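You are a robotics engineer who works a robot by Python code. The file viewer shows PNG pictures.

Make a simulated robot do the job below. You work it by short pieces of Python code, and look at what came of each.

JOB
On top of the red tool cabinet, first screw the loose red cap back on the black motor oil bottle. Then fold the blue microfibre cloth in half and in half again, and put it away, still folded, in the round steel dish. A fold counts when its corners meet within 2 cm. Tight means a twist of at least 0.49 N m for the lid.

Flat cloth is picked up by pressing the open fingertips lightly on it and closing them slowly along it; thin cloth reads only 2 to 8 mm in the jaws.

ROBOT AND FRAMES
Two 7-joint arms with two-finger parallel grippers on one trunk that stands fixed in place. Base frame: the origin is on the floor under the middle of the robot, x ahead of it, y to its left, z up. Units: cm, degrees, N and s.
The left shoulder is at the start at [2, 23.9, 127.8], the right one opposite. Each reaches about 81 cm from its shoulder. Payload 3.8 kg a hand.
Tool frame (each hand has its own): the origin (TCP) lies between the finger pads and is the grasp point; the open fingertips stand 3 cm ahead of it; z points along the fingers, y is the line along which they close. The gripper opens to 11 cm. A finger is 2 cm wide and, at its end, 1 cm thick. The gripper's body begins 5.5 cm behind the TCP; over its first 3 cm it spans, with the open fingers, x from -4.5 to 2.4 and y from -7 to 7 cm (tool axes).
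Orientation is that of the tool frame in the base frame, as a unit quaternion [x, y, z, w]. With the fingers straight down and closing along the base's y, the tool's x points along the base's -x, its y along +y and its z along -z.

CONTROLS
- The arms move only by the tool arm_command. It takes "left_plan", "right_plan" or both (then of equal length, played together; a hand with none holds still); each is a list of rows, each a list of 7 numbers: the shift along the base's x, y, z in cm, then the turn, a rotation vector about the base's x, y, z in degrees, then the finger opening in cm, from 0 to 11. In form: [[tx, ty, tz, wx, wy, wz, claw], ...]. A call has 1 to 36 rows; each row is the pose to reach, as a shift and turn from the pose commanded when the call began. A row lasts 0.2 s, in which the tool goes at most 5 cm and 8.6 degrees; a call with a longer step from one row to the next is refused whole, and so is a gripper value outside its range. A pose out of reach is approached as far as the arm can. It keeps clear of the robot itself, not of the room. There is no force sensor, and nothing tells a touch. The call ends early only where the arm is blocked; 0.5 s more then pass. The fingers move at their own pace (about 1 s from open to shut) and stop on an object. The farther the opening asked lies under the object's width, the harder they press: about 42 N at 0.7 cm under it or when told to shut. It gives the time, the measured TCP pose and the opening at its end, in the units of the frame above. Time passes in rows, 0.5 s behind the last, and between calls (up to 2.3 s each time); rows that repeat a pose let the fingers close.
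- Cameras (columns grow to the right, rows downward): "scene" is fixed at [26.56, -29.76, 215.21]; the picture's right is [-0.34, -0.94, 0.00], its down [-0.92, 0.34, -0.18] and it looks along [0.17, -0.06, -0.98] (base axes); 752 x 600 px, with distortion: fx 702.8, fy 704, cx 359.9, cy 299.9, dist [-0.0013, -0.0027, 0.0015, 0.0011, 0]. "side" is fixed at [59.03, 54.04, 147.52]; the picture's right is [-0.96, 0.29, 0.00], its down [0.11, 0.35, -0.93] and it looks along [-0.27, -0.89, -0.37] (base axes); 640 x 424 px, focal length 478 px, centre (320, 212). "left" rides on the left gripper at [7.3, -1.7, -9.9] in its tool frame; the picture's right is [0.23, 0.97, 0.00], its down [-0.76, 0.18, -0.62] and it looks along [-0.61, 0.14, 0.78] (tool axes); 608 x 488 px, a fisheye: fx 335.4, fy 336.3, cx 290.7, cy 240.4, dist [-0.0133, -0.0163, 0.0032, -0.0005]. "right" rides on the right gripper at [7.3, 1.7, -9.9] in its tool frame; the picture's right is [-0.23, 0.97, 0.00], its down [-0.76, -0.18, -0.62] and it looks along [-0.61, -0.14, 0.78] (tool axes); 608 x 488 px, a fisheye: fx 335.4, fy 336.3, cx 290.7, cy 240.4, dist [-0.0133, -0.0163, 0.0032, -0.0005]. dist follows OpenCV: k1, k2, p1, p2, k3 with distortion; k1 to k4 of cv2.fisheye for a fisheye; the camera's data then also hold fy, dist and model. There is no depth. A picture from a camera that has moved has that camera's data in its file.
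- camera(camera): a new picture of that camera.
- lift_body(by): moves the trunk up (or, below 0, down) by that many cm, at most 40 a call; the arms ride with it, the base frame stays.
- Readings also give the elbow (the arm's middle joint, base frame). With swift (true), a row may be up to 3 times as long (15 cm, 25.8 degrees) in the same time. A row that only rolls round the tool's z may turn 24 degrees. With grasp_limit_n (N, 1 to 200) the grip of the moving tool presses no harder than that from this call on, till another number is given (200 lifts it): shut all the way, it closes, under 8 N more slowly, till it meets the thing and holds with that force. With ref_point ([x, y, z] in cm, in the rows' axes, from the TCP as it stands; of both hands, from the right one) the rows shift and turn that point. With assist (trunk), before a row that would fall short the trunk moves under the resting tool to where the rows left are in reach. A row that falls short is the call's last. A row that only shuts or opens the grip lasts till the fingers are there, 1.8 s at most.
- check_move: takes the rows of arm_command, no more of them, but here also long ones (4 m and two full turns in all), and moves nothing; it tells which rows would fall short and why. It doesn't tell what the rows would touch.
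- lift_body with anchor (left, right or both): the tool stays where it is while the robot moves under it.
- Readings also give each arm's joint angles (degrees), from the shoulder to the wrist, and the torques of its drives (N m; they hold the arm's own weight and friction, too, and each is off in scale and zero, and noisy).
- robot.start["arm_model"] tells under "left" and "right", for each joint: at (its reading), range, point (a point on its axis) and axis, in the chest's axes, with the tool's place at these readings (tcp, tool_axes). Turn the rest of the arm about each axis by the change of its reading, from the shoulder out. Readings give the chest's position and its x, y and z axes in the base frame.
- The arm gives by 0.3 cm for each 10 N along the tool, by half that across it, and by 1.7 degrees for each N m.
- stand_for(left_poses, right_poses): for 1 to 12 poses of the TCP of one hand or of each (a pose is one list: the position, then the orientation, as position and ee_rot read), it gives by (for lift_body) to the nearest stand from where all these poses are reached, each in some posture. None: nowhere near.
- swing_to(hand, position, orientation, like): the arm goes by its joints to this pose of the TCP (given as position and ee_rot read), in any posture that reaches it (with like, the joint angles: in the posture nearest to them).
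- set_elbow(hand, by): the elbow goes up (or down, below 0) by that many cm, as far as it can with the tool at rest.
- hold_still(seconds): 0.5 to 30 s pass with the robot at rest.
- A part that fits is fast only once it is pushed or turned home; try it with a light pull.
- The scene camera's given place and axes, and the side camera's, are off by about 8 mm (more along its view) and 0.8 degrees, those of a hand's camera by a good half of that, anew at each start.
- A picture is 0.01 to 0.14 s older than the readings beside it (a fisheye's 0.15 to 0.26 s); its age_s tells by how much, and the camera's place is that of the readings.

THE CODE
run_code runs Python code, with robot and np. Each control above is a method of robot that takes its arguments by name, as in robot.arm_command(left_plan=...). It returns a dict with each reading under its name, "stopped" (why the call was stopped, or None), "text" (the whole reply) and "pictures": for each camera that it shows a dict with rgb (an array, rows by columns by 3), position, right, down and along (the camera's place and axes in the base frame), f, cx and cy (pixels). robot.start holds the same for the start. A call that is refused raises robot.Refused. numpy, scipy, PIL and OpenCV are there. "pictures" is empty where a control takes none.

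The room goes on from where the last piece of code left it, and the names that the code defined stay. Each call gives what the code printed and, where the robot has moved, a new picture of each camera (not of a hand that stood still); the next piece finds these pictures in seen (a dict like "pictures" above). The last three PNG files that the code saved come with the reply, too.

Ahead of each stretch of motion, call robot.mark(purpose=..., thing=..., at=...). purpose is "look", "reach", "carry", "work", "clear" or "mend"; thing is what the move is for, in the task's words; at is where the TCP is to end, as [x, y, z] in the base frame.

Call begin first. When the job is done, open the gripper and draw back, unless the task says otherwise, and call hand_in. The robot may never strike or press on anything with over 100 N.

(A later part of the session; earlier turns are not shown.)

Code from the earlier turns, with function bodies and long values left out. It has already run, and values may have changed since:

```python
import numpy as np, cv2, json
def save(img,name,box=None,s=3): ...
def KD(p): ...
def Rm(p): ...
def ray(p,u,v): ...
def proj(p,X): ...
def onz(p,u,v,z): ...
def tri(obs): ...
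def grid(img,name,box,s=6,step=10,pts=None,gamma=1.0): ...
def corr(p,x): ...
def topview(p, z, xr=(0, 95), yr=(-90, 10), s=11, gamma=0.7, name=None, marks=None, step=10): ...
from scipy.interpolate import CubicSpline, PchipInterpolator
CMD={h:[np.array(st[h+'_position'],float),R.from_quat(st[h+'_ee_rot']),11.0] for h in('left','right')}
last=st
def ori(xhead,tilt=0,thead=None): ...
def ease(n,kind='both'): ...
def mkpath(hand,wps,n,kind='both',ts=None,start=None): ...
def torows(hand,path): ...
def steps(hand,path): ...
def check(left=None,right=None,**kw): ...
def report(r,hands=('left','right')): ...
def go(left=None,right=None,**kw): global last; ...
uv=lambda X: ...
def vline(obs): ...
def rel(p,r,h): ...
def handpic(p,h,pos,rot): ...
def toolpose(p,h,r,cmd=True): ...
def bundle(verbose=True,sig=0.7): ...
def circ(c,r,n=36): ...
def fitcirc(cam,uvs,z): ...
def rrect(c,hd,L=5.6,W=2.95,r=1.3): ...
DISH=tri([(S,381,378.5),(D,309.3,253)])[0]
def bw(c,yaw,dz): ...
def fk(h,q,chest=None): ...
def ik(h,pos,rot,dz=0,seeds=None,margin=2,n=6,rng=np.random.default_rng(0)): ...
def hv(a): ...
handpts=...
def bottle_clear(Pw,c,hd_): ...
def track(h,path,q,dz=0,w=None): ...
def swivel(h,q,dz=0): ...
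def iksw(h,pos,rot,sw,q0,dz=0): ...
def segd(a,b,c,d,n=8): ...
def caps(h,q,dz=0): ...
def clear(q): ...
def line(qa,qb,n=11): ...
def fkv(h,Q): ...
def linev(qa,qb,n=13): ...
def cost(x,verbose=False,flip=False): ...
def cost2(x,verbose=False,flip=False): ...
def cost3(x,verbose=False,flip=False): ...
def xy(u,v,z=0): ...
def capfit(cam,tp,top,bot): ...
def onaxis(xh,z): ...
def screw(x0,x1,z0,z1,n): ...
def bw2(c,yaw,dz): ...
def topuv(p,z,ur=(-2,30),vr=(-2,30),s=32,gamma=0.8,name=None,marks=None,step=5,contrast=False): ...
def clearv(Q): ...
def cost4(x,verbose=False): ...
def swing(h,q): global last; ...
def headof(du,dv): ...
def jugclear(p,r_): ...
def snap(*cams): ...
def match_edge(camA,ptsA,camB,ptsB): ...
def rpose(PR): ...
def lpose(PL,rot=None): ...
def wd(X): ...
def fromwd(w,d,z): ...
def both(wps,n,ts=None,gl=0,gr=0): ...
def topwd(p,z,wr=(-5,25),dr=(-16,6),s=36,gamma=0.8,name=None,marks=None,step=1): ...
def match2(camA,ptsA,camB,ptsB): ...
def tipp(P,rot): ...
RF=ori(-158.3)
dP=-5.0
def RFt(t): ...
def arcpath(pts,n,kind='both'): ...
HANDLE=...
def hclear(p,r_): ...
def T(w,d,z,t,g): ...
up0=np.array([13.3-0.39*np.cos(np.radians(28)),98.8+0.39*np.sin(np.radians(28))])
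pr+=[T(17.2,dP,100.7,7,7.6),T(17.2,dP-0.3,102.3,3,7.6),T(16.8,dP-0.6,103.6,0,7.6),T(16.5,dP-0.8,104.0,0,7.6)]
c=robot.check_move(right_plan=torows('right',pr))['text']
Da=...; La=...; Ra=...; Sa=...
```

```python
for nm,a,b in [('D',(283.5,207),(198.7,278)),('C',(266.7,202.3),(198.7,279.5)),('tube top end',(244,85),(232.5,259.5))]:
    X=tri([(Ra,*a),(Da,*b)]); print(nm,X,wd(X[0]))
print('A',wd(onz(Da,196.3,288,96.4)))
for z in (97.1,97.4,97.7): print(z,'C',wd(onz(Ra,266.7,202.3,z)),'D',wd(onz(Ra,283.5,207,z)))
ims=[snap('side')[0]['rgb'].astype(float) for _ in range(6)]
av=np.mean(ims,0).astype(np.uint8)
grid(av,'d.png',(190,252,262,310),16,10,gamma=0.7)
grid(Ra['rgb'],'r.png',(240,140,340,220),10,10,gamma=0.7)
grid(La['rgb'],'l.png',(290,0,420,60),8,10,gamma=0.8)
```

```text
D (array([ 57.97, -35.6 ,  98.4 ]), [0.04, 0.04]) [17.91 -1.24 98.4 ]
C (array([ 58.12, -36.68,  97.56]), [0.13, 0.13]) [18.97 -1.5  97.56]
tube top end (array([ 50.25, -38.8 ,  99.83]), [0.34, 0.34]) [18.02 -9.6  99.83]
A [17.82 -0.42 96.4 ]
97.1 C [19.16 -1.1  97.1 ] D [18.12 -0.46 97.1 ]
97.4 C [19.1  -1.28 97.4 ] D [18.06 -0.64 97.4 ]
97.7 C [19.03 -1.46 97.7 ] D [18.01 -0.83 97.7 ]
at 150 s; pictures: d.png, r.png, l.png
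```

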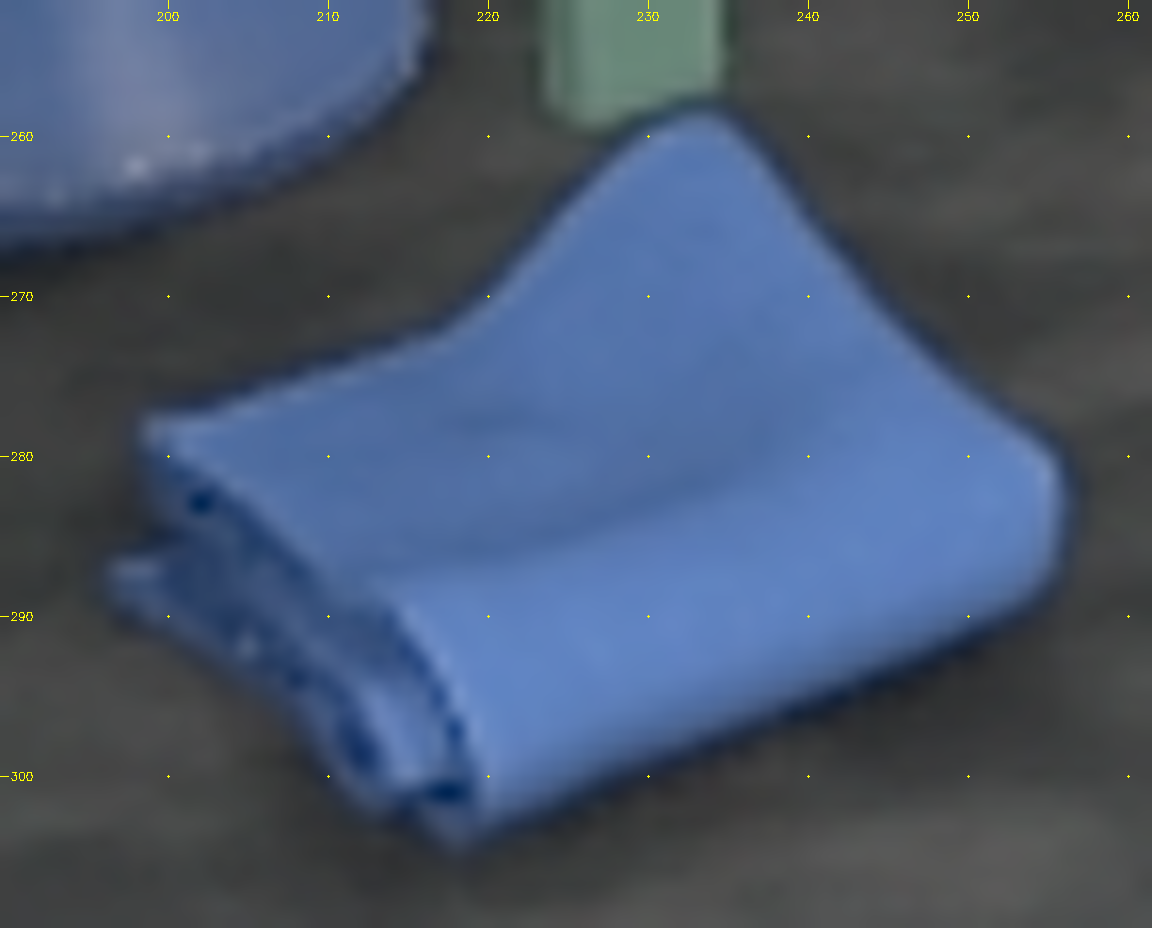

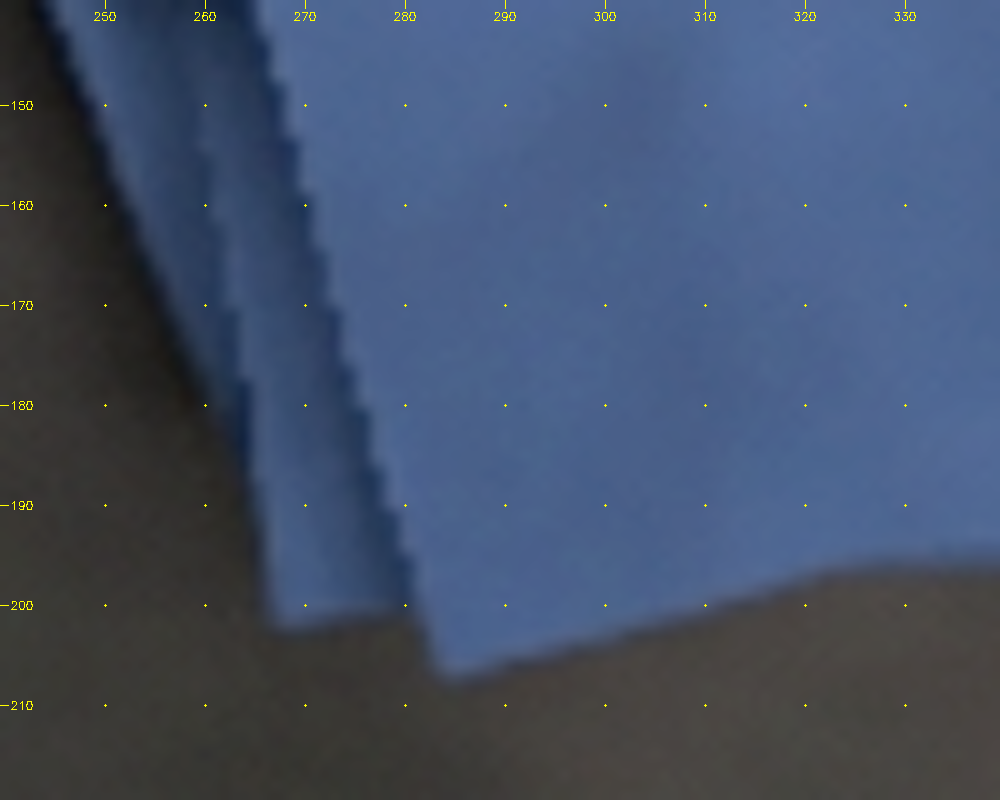

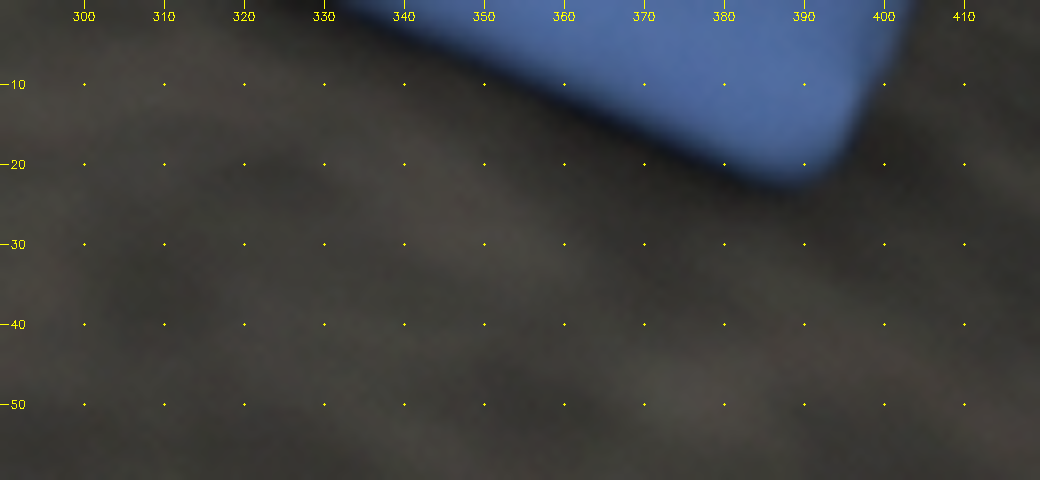

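```python
zs=np.arange(97.0,98.81,0.3)
PD=np.array([onz(Ra,283.5,207,z) for z in zs]); PC=np.array([onz(Ra,266.7,202.3,z) for z in zs])
uD=proj(Da,PD); uC=proj(Da,PC)
print(np.c_[zs,uD,uC].round(1))
print('A,B proj',proj(Da,np.array([[58.59,-35.4,96.51],[57.88,-36.53,97.11]])))
ims=[snap('side')[0]['rgb'].astype(float) for _ in range(16)]
av=np.mean(ims,0)
b=av[...,2]; b=np.clip((b-50)/(170-50),0,1)*255
g3=np.stack([b]*3,-1).astype(np.uint8)
grid(g3,'d.png',(192,270,222,302),30,5,pts=list(uD)+list(uC))
grid(g3,'d2.png',(192,270,222,302),30,5)
```

```text
[[ 97.  195.2 284.9 195.9 281.9]
 [ 97.3 196.  283.4 196.7 280.5]
 [ 97.6 196.9 282.  197.5 279.1]
 [ 97.9 197.7 280.5 198.3 277.6]
 [ 98.2 198.5 279.  199.2 276.2]
 [ 98.5 199.3 277.6 200.  274.8]
 [ 98.8 200.2 276.1 200.8 273.4]]
A,B proj [[196.73 286.99]
 [199.61 281.28]]
at 150 s; pictures: d.png, d2.png
```

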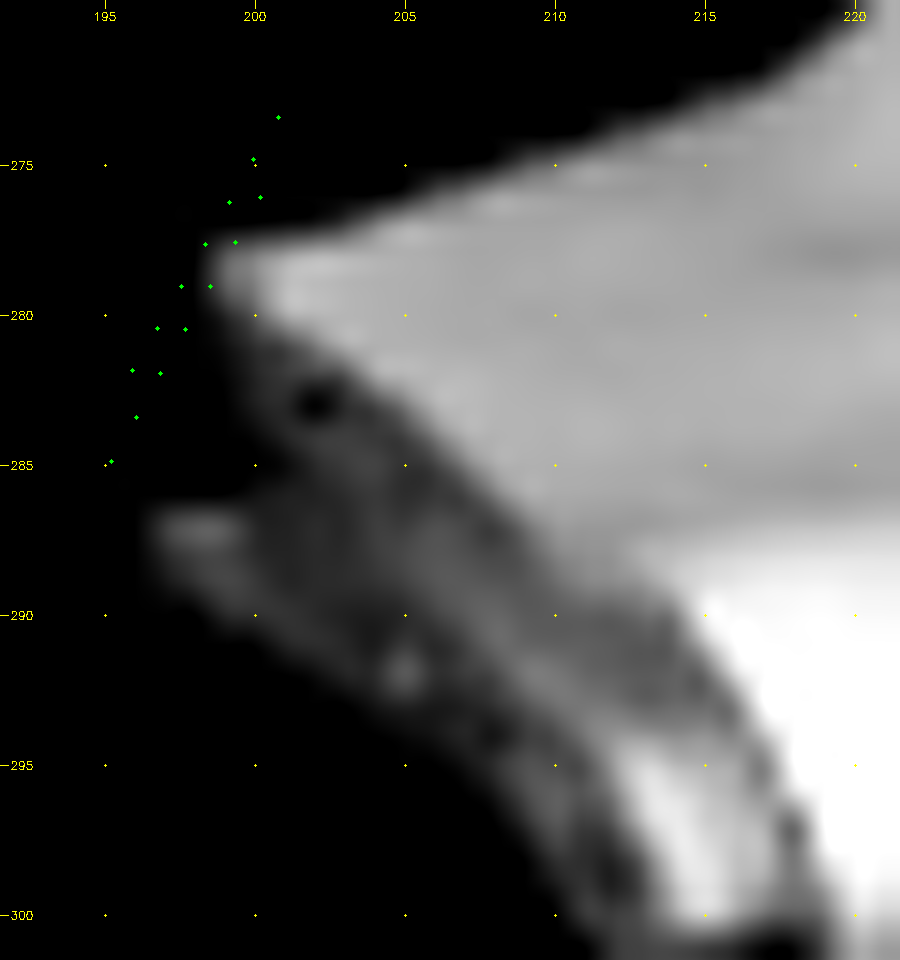

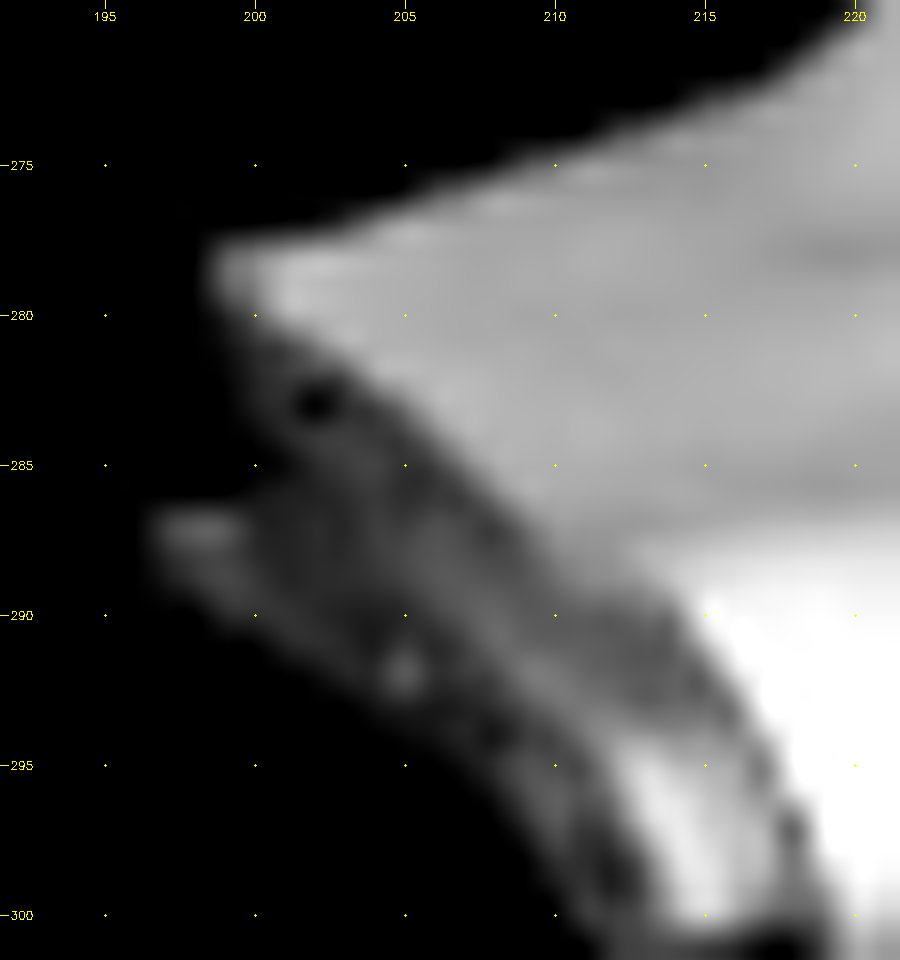

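```python
th=np.radians(np.arange(0,360,15))
def ring(r_,z): return np.c_[DISH[0]+r_*np.cos(th),DISH[1]+r_*np.sin(th),np.full(len(th),z)]
pts=lambda cam:list(proj(cam,ring(7.56,99.8)))+list(proj(cam,ring(6.0,96.25)))
grid(Sa['rgb'],'s.png',(328,326,434,432),9,10,pts=pts(Sa),gamma=0.8)
grid(Da['rgb'],'d.png',(268,228,352,284),12,10,pts=pts(Da),gamma=0.9)
grid(La['rgb'],'l.png',(440,10,570,130),8,10,pts=pts(La),gamma=0.9)
```

```text
at 150 s; pictures: s.png, d.png, l.png
```

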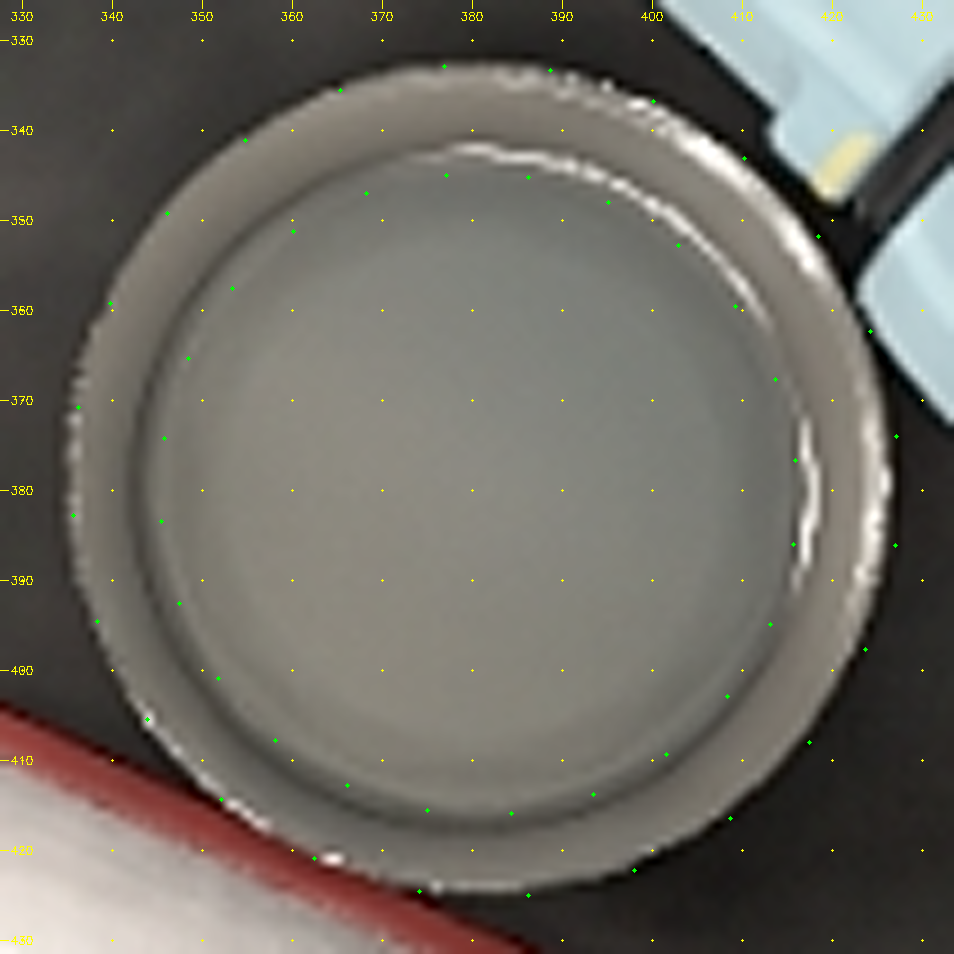

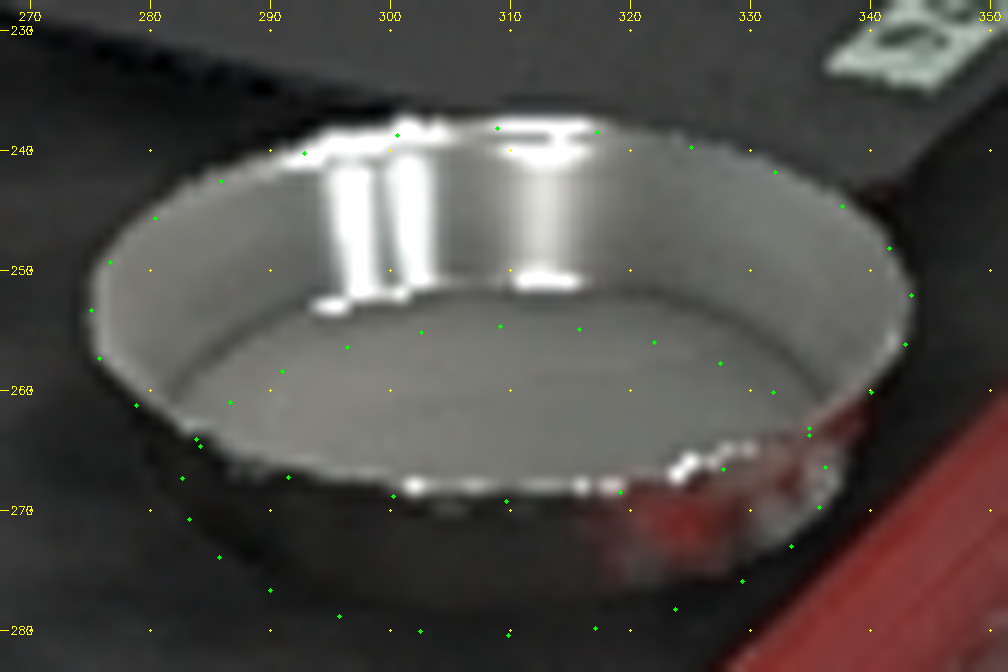

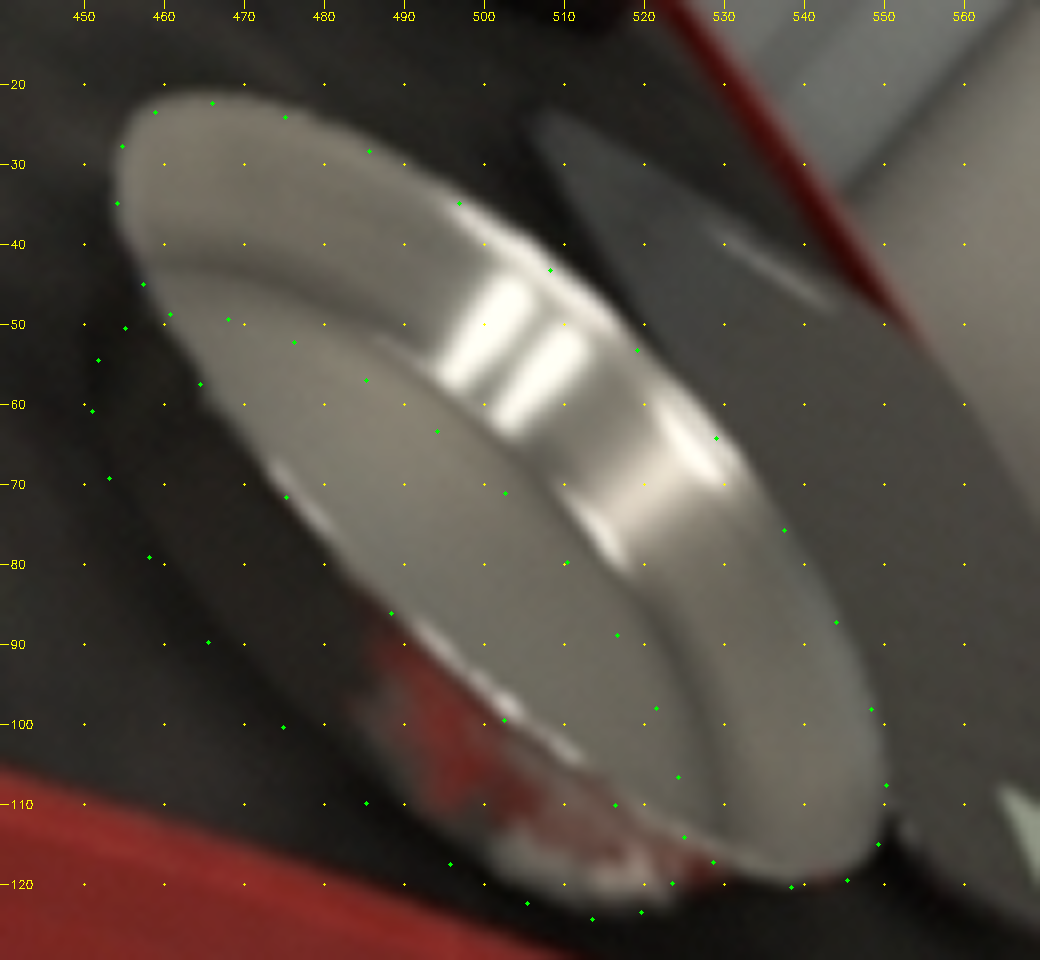

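```python
DISH2=np.array([34.0,-37.2]); print('dish',wd(np.r_[DISH2,96.3]))
wP,dP=14.3,-3.9
pr=mkpath('right',[(rpose(fromwd(wP+0.2,dP-0.15,100.3)),RF,5.4),(rpose(fromwd(wP,dP,98.7)),RF,5.4),(rpose(fromwd(wP,dP,97.05)),RF,5.4)],9,ts=[0,0.5,0.72,1])
print(steps('right',pr),[round(jugclear(p,r_),1) for p,r_,g in pr])
allp=pr+[(rpose(fromwd(w,d,z)),RF,0) for w,d,z in[(14,-6,104.5),(12,-14,105),(10.45,-22.6,104),(10.45,-22.6,97.3),(10.45,-22.6,112)]]
c=robot.check_move(right_plan=torows('right',allp))['text']; print(c)
if c.startswith('every') and min(jugclear(p,r_) for p,r_,g in pr)>1.0:
    robot.mark(purpose='reach',thing='blue microfibre cloth (folded)',at=[float(x) for x in pr[-1][0]])
    r=go(right=pr)
    Ra,Da,La,Sa=snap('right','side','left','scene')
    grid(Ra['rgb'],'r.png',(130,50,450,320),4,20,gamma=0.8)
    grid(Da['rgb'],'d.png',(185,240,295,335),9,10,gamma=0.8)
```

```text
dish [ 10.53 -24.1   96.3 ]
(np.float64(1.5060744106245758), np.float64(0.0)) [3.7, 3.4, 3.0, 2.9, 2.9, 2.9, 2.9, 2.9, 2.9]
every row is in reach
right pos [54.23, -33.25, 100.41] err [ 0.07 -0.02  0.36] roterr [-0.11 -0.02 -0.14] gap 5.4 
   q [81.5, 44.5, -91.4, 72.0, 86.4, -81.0, 6.2] tq [12.41, 0.03, 4.74, -0.07, -0.04, -0.01, -0.15] elbow [26.8, -44.38, 123.96]
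t 151.6 chest [0.0, 0.0, 127.75] stopped None
at 152 s; pictures: scene, right, side, r.png, d.png
```

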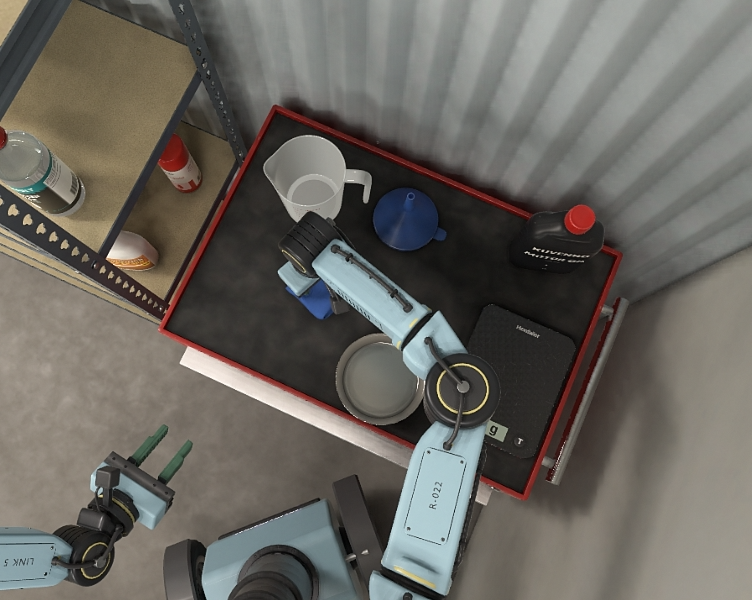

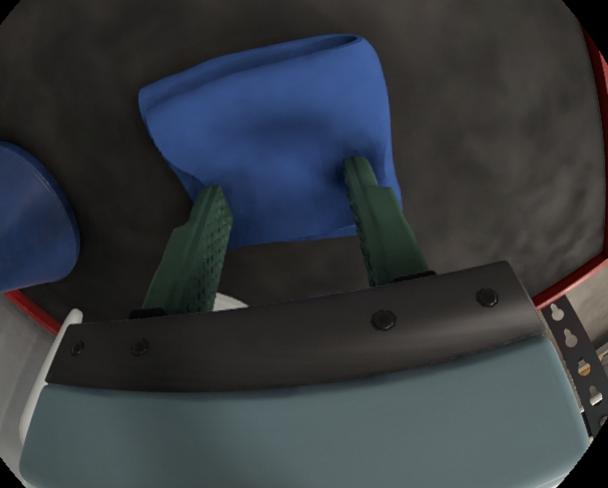

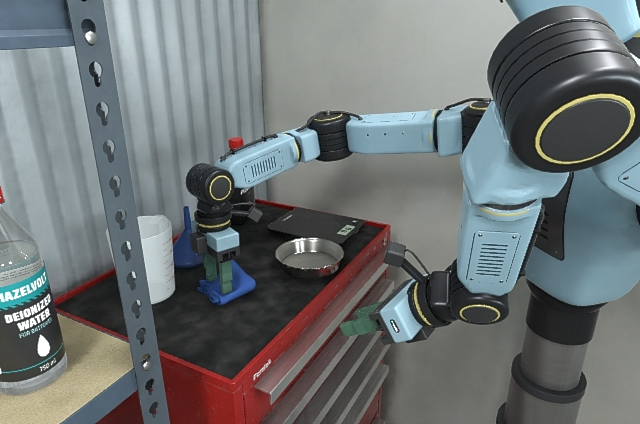

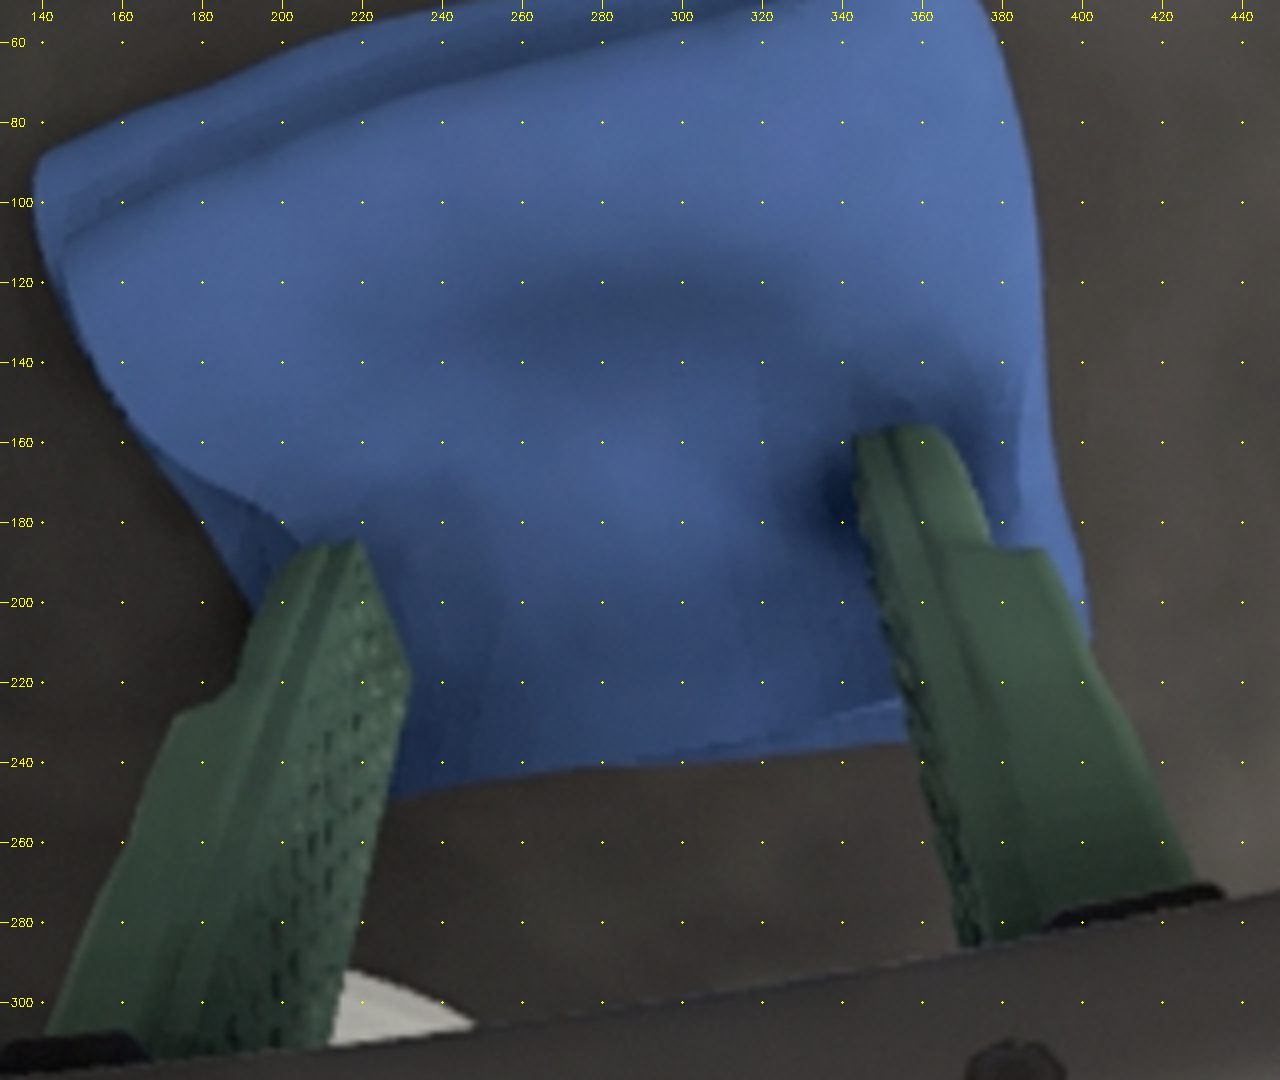

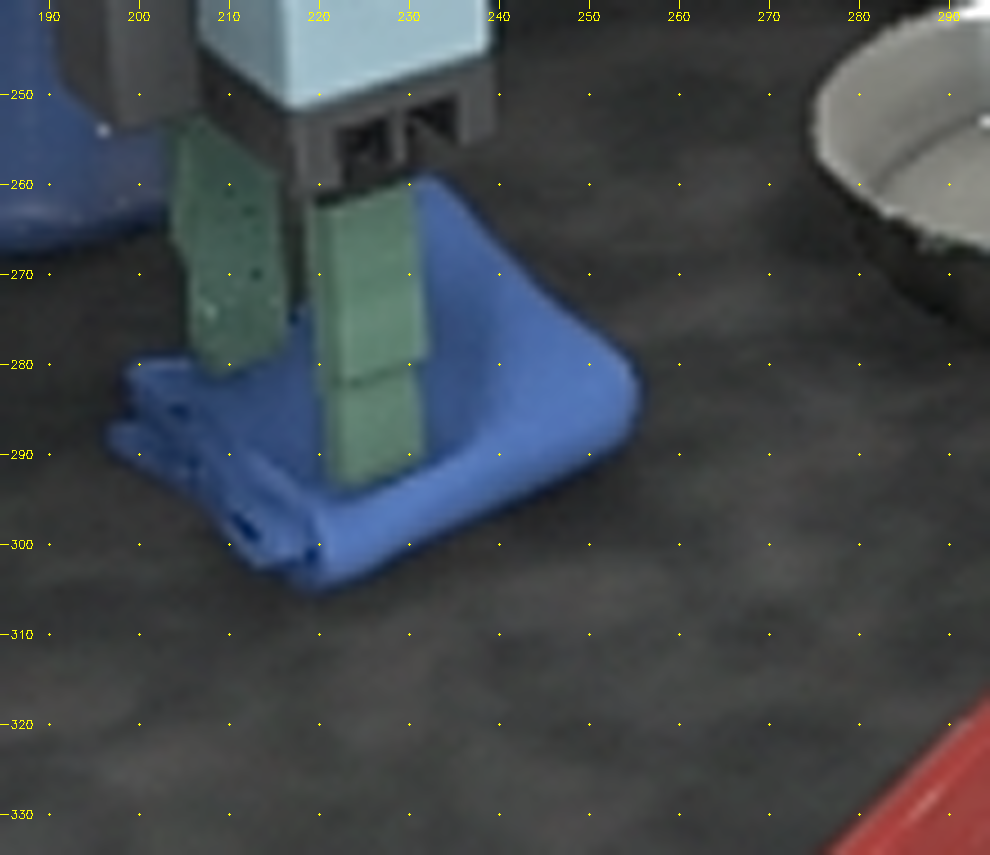

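```python
P=CMD['right'][0].copy()
pr=[(P,RF,g) for g in (4.95,4.5,4.05,3.6,3.15,2.7,2.25,1.8,1.2,0.0)]
robot.mark(purpose='reach',thing='blue microfibre cloth (pinch the folded stack)',at=[float(x) for x in P])
r=go(right=pr)
Ra,Da,La,Sa=snap('right','side','left','scene')
grid(Ra['rgb'],'r.png',(130,30,450,320),4,20,gamma=0.8)
av=np.mean([snap('side')[0]['rgb'].astype(float) for _ in range(6)],0).astype(np.uint8)
grid(av,'d.png',(190,252,262,310),16,10,gamma=0.7)
```

```text
right pos [54.27, -33.25, 100.44] err [ 0.11 -0.02  0.39] roterr [ 0.2  -0.43 -0.02] gap 1.55 
   q [81.5, 44.6, -91.2, 72.0, 86.4, -80.9, 6.1] tq [12.14, 1.23, 4.63, 0.18, -0.25, -0.03, -0.06] elbow [26.7, -44.58, 123.89]
t 155.6 chest [0.0, 0.01, 127.75] stopped None
at 156 s; pictures: scene, right, side, r.png, d.png
```

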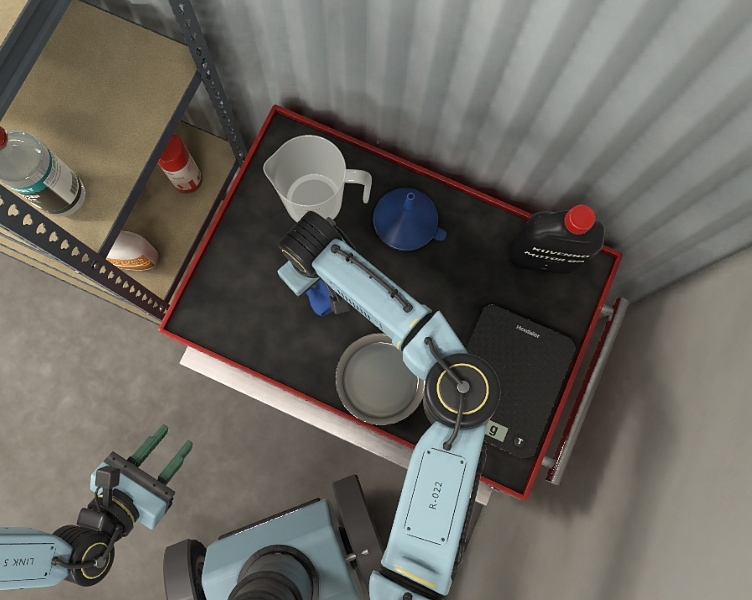

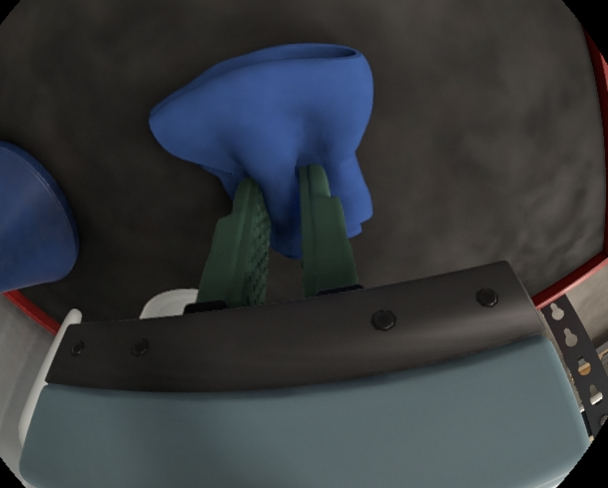

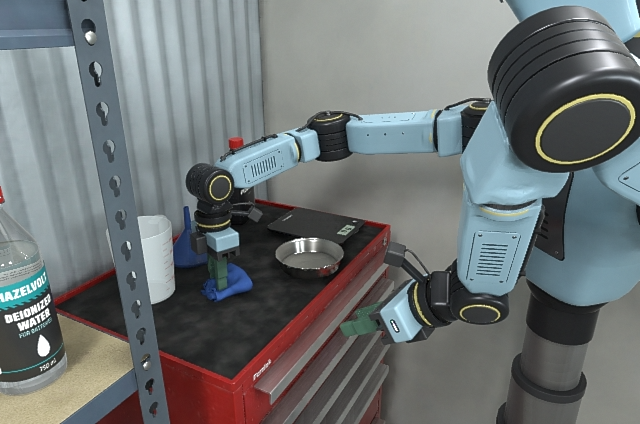

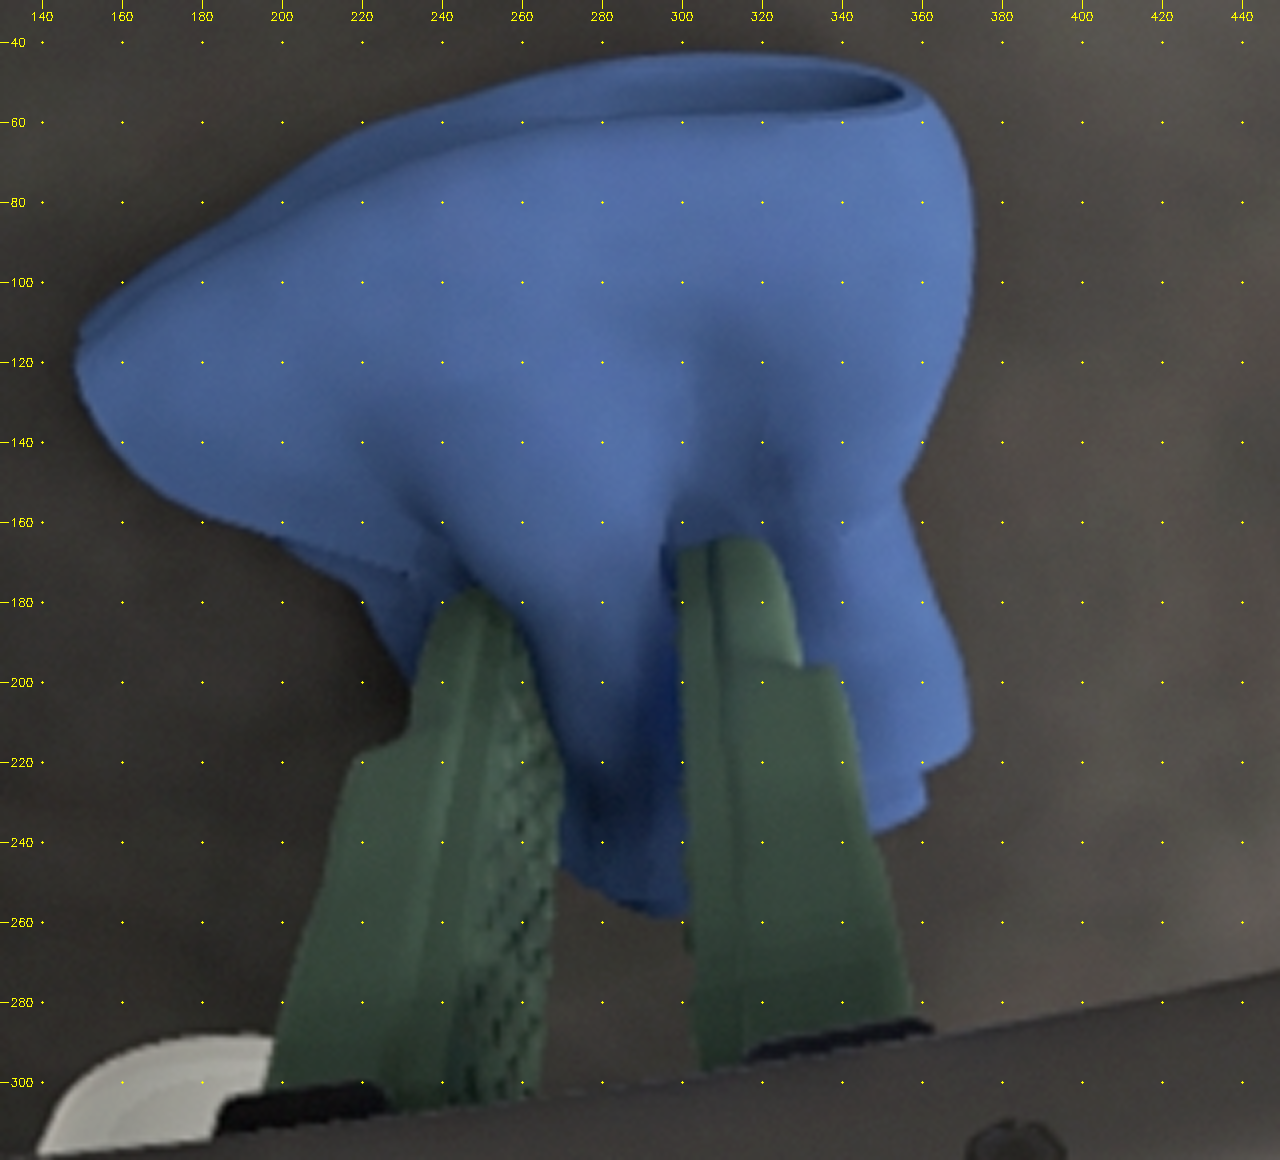

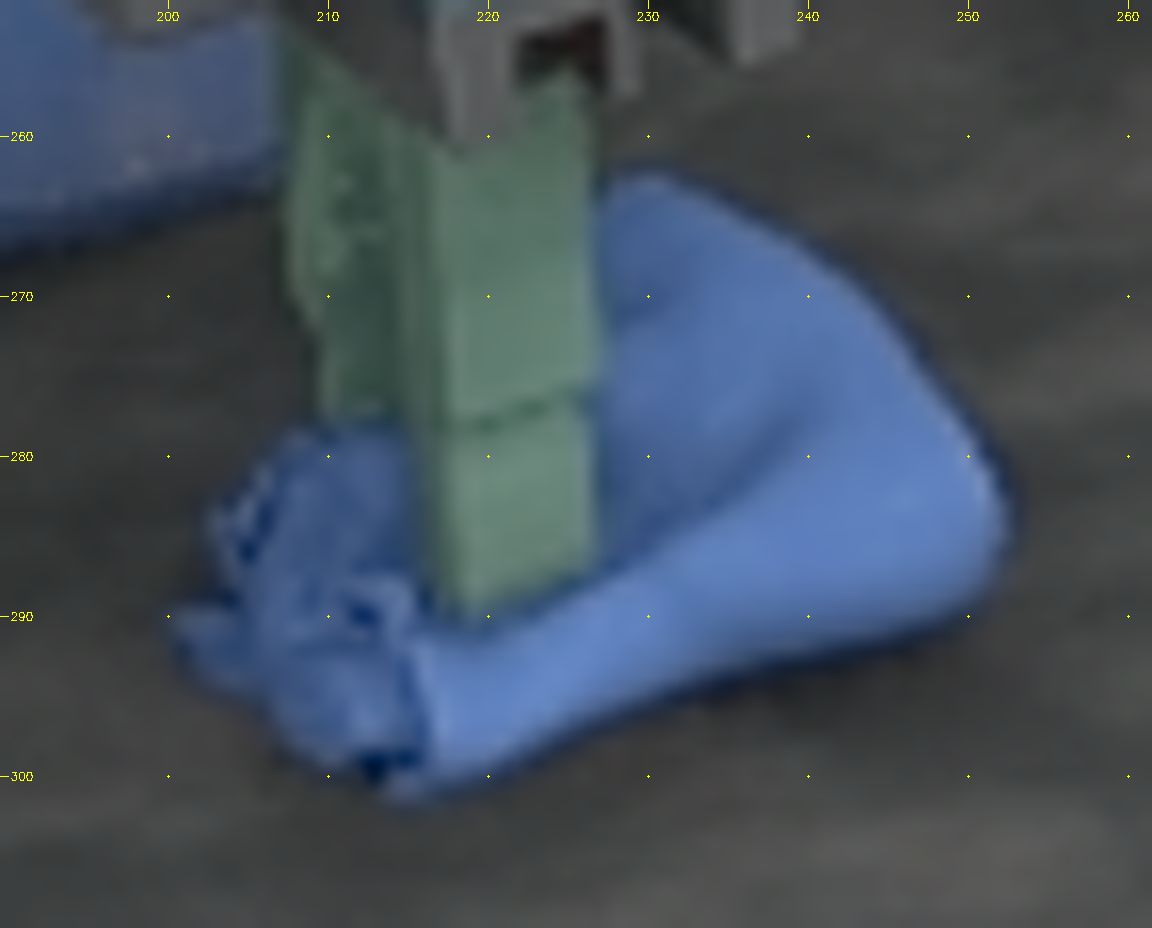

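```python
pr=mkpath('right',[(rpose(fromwd(wP,dP-0.3,100.0)),RF,0),(rpose(fromwd(wP-0.4,dP-2.2,103.5)),RF,0)],7)
print(steps('right',pr))
robot.mark(purpose='carry',thing='folded blue microfibre cloth to the round steel dish',at=[float(x) for x in rpose(fromwd(10.45,-22.6,97.5))])
r=go(right=pr)
Ra,Da,La,Sa=snap('right','side','left','scene')
grid(Ra['rgb'],'r.png',(130,30,450,320),4,20,gamma=0.8)
av=np.mean([snap('side')[0]['rgb'].astype(float) for _ in range(6)],0).astype(np.uint8)
grid(av,'d.png',(196,222,280,290),14,10,gamma=0.7)
```

```text
(np.float64(1.6463813630221056), np.float64(0.0))
right pos [52.08, -33.75, 106.58] err [ 0.11 -0.08  0.08] roterr [ 0.04 -0.23 -0.02] gap 1.48 
   q [86.4, 50.1, -88.4, 81.3, 87.8, -88.2, 9.7] tq [14.57, 0.4, 6.69, 0.19, 0.03, -0.16, -0.14] elbow [25.12, -46.68, 126.31]
t 157.4 chest [0.05, -0.02, 127.74] stopped None
at 162 s; pictures: scene, right, side, r.png, d.png
```

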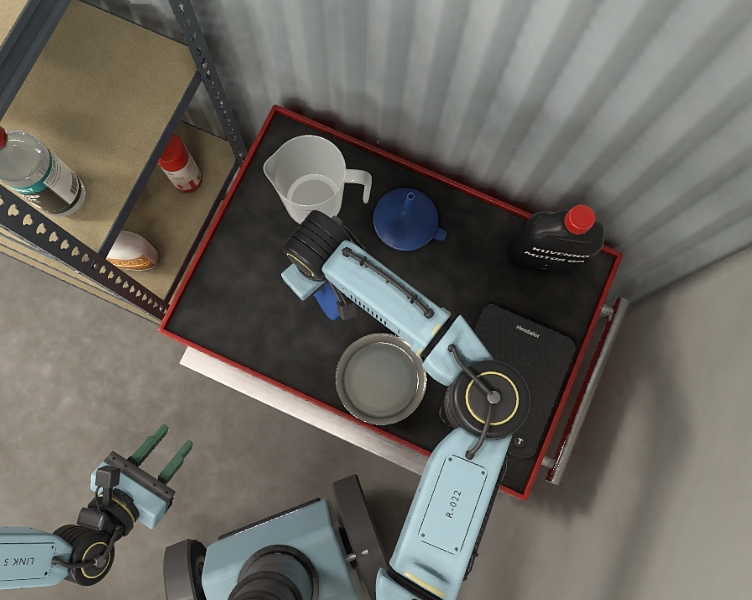

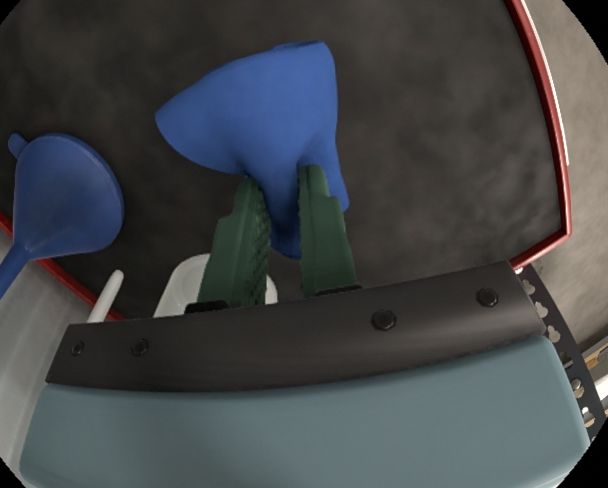

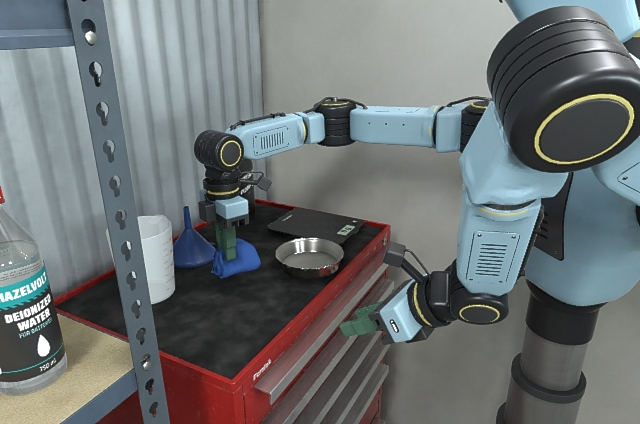

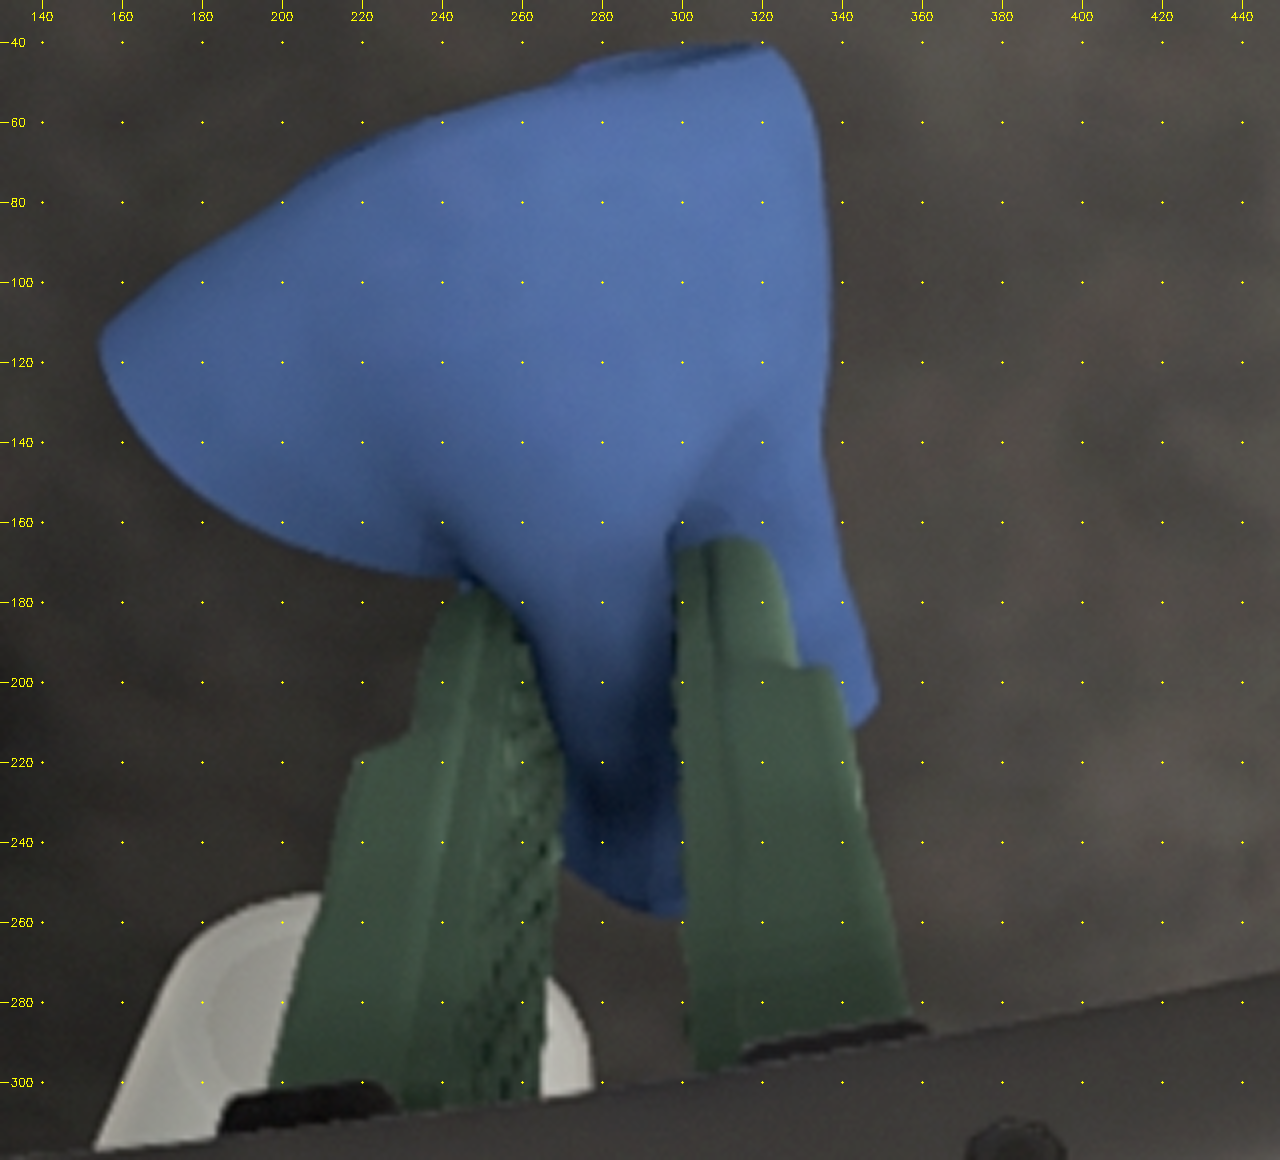

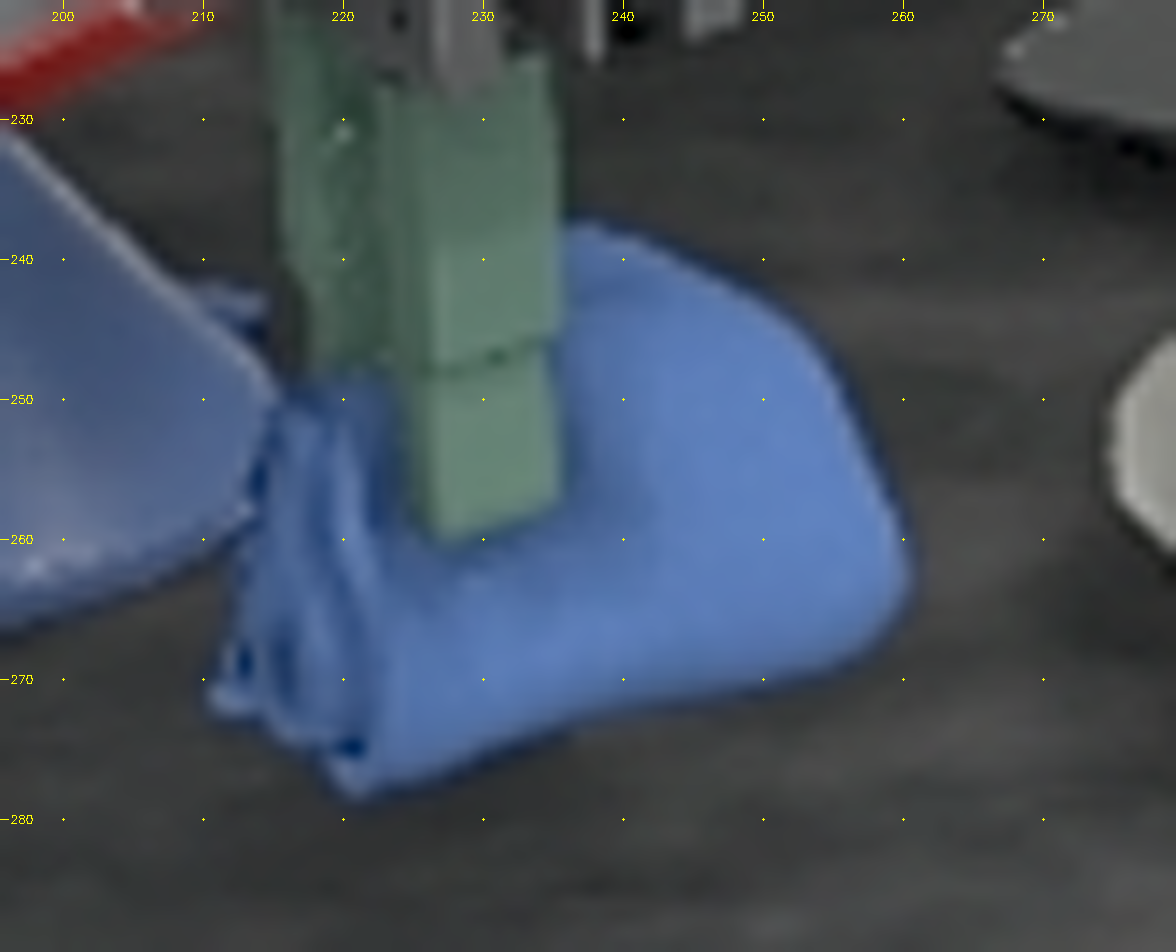

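```python
tipc=wd(np.array(last['right_position'])-[0,0,3]); print('tips',tipc)
def ond(cam,u,v,d):
    a=wd(onz(cam,u,v,90)); b=wd(onz(cam,u,v,110)); t=(d-a[1])/(b[1]-a[1]); return a+t*(b-a)
for nm,(u,v),ds in [('A',(210.5,271.5),(3.0,3.3,3.6)),('bump',(212.5,258),(2.5,3,3.3)),('roll end',(221,278),(2.2,2.6,3.0))]:
    print(nm,[(ond(Da,u,v,tipc[1]+d)-tipc).round(1) for d in ds])
for nm,a,b in [('roll open end',(349,204),(222.5,275)),('kink',(322,41),(260,263)),('top tube end',(154.5,115),(237,238))]:
    X=tri([(Ra,*a),(Da,*b)]); print(nm,X[1],wd(X[0])-tipc)
av=np.mean([snap('side')[0]['rgb'].astype(float) for _ in range(12)],0)
b=np.clip((av[...,2]-50)/(200-50),0,1)*255
grid(np.stack([b]*3,-1).astype(np.uint8),'d.png',(204,242,236,284),24,5)
```

```text
tips [ 14.01  -6.03 103.58]
A [array([ 1.9,  3. , -3.4]), array([ 1.2,  3.3, -3. ]), array([ 0.5,  3.6, -2.6])]
bump [array([ 1.4,  2.5, -0.3]), array([0.3, 3. , 0.3]), array([-0.4,  3.3,  0.7])]
roll end [array([-1. ,  2.2, -3.9]), array([-1.9,  2.6, -3.4]), array([-2.7,  3. , -2.8])]
roll open end [0.06, 0.06] [-2.92  2.77 -2.15]
kink [0.04, 0.04] [-3.06 -5.73 -2.32]
top tube end [0.22, 0.22] [ 3.96 -4.85  0.95]
at 163 s; pictures: d.png
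```

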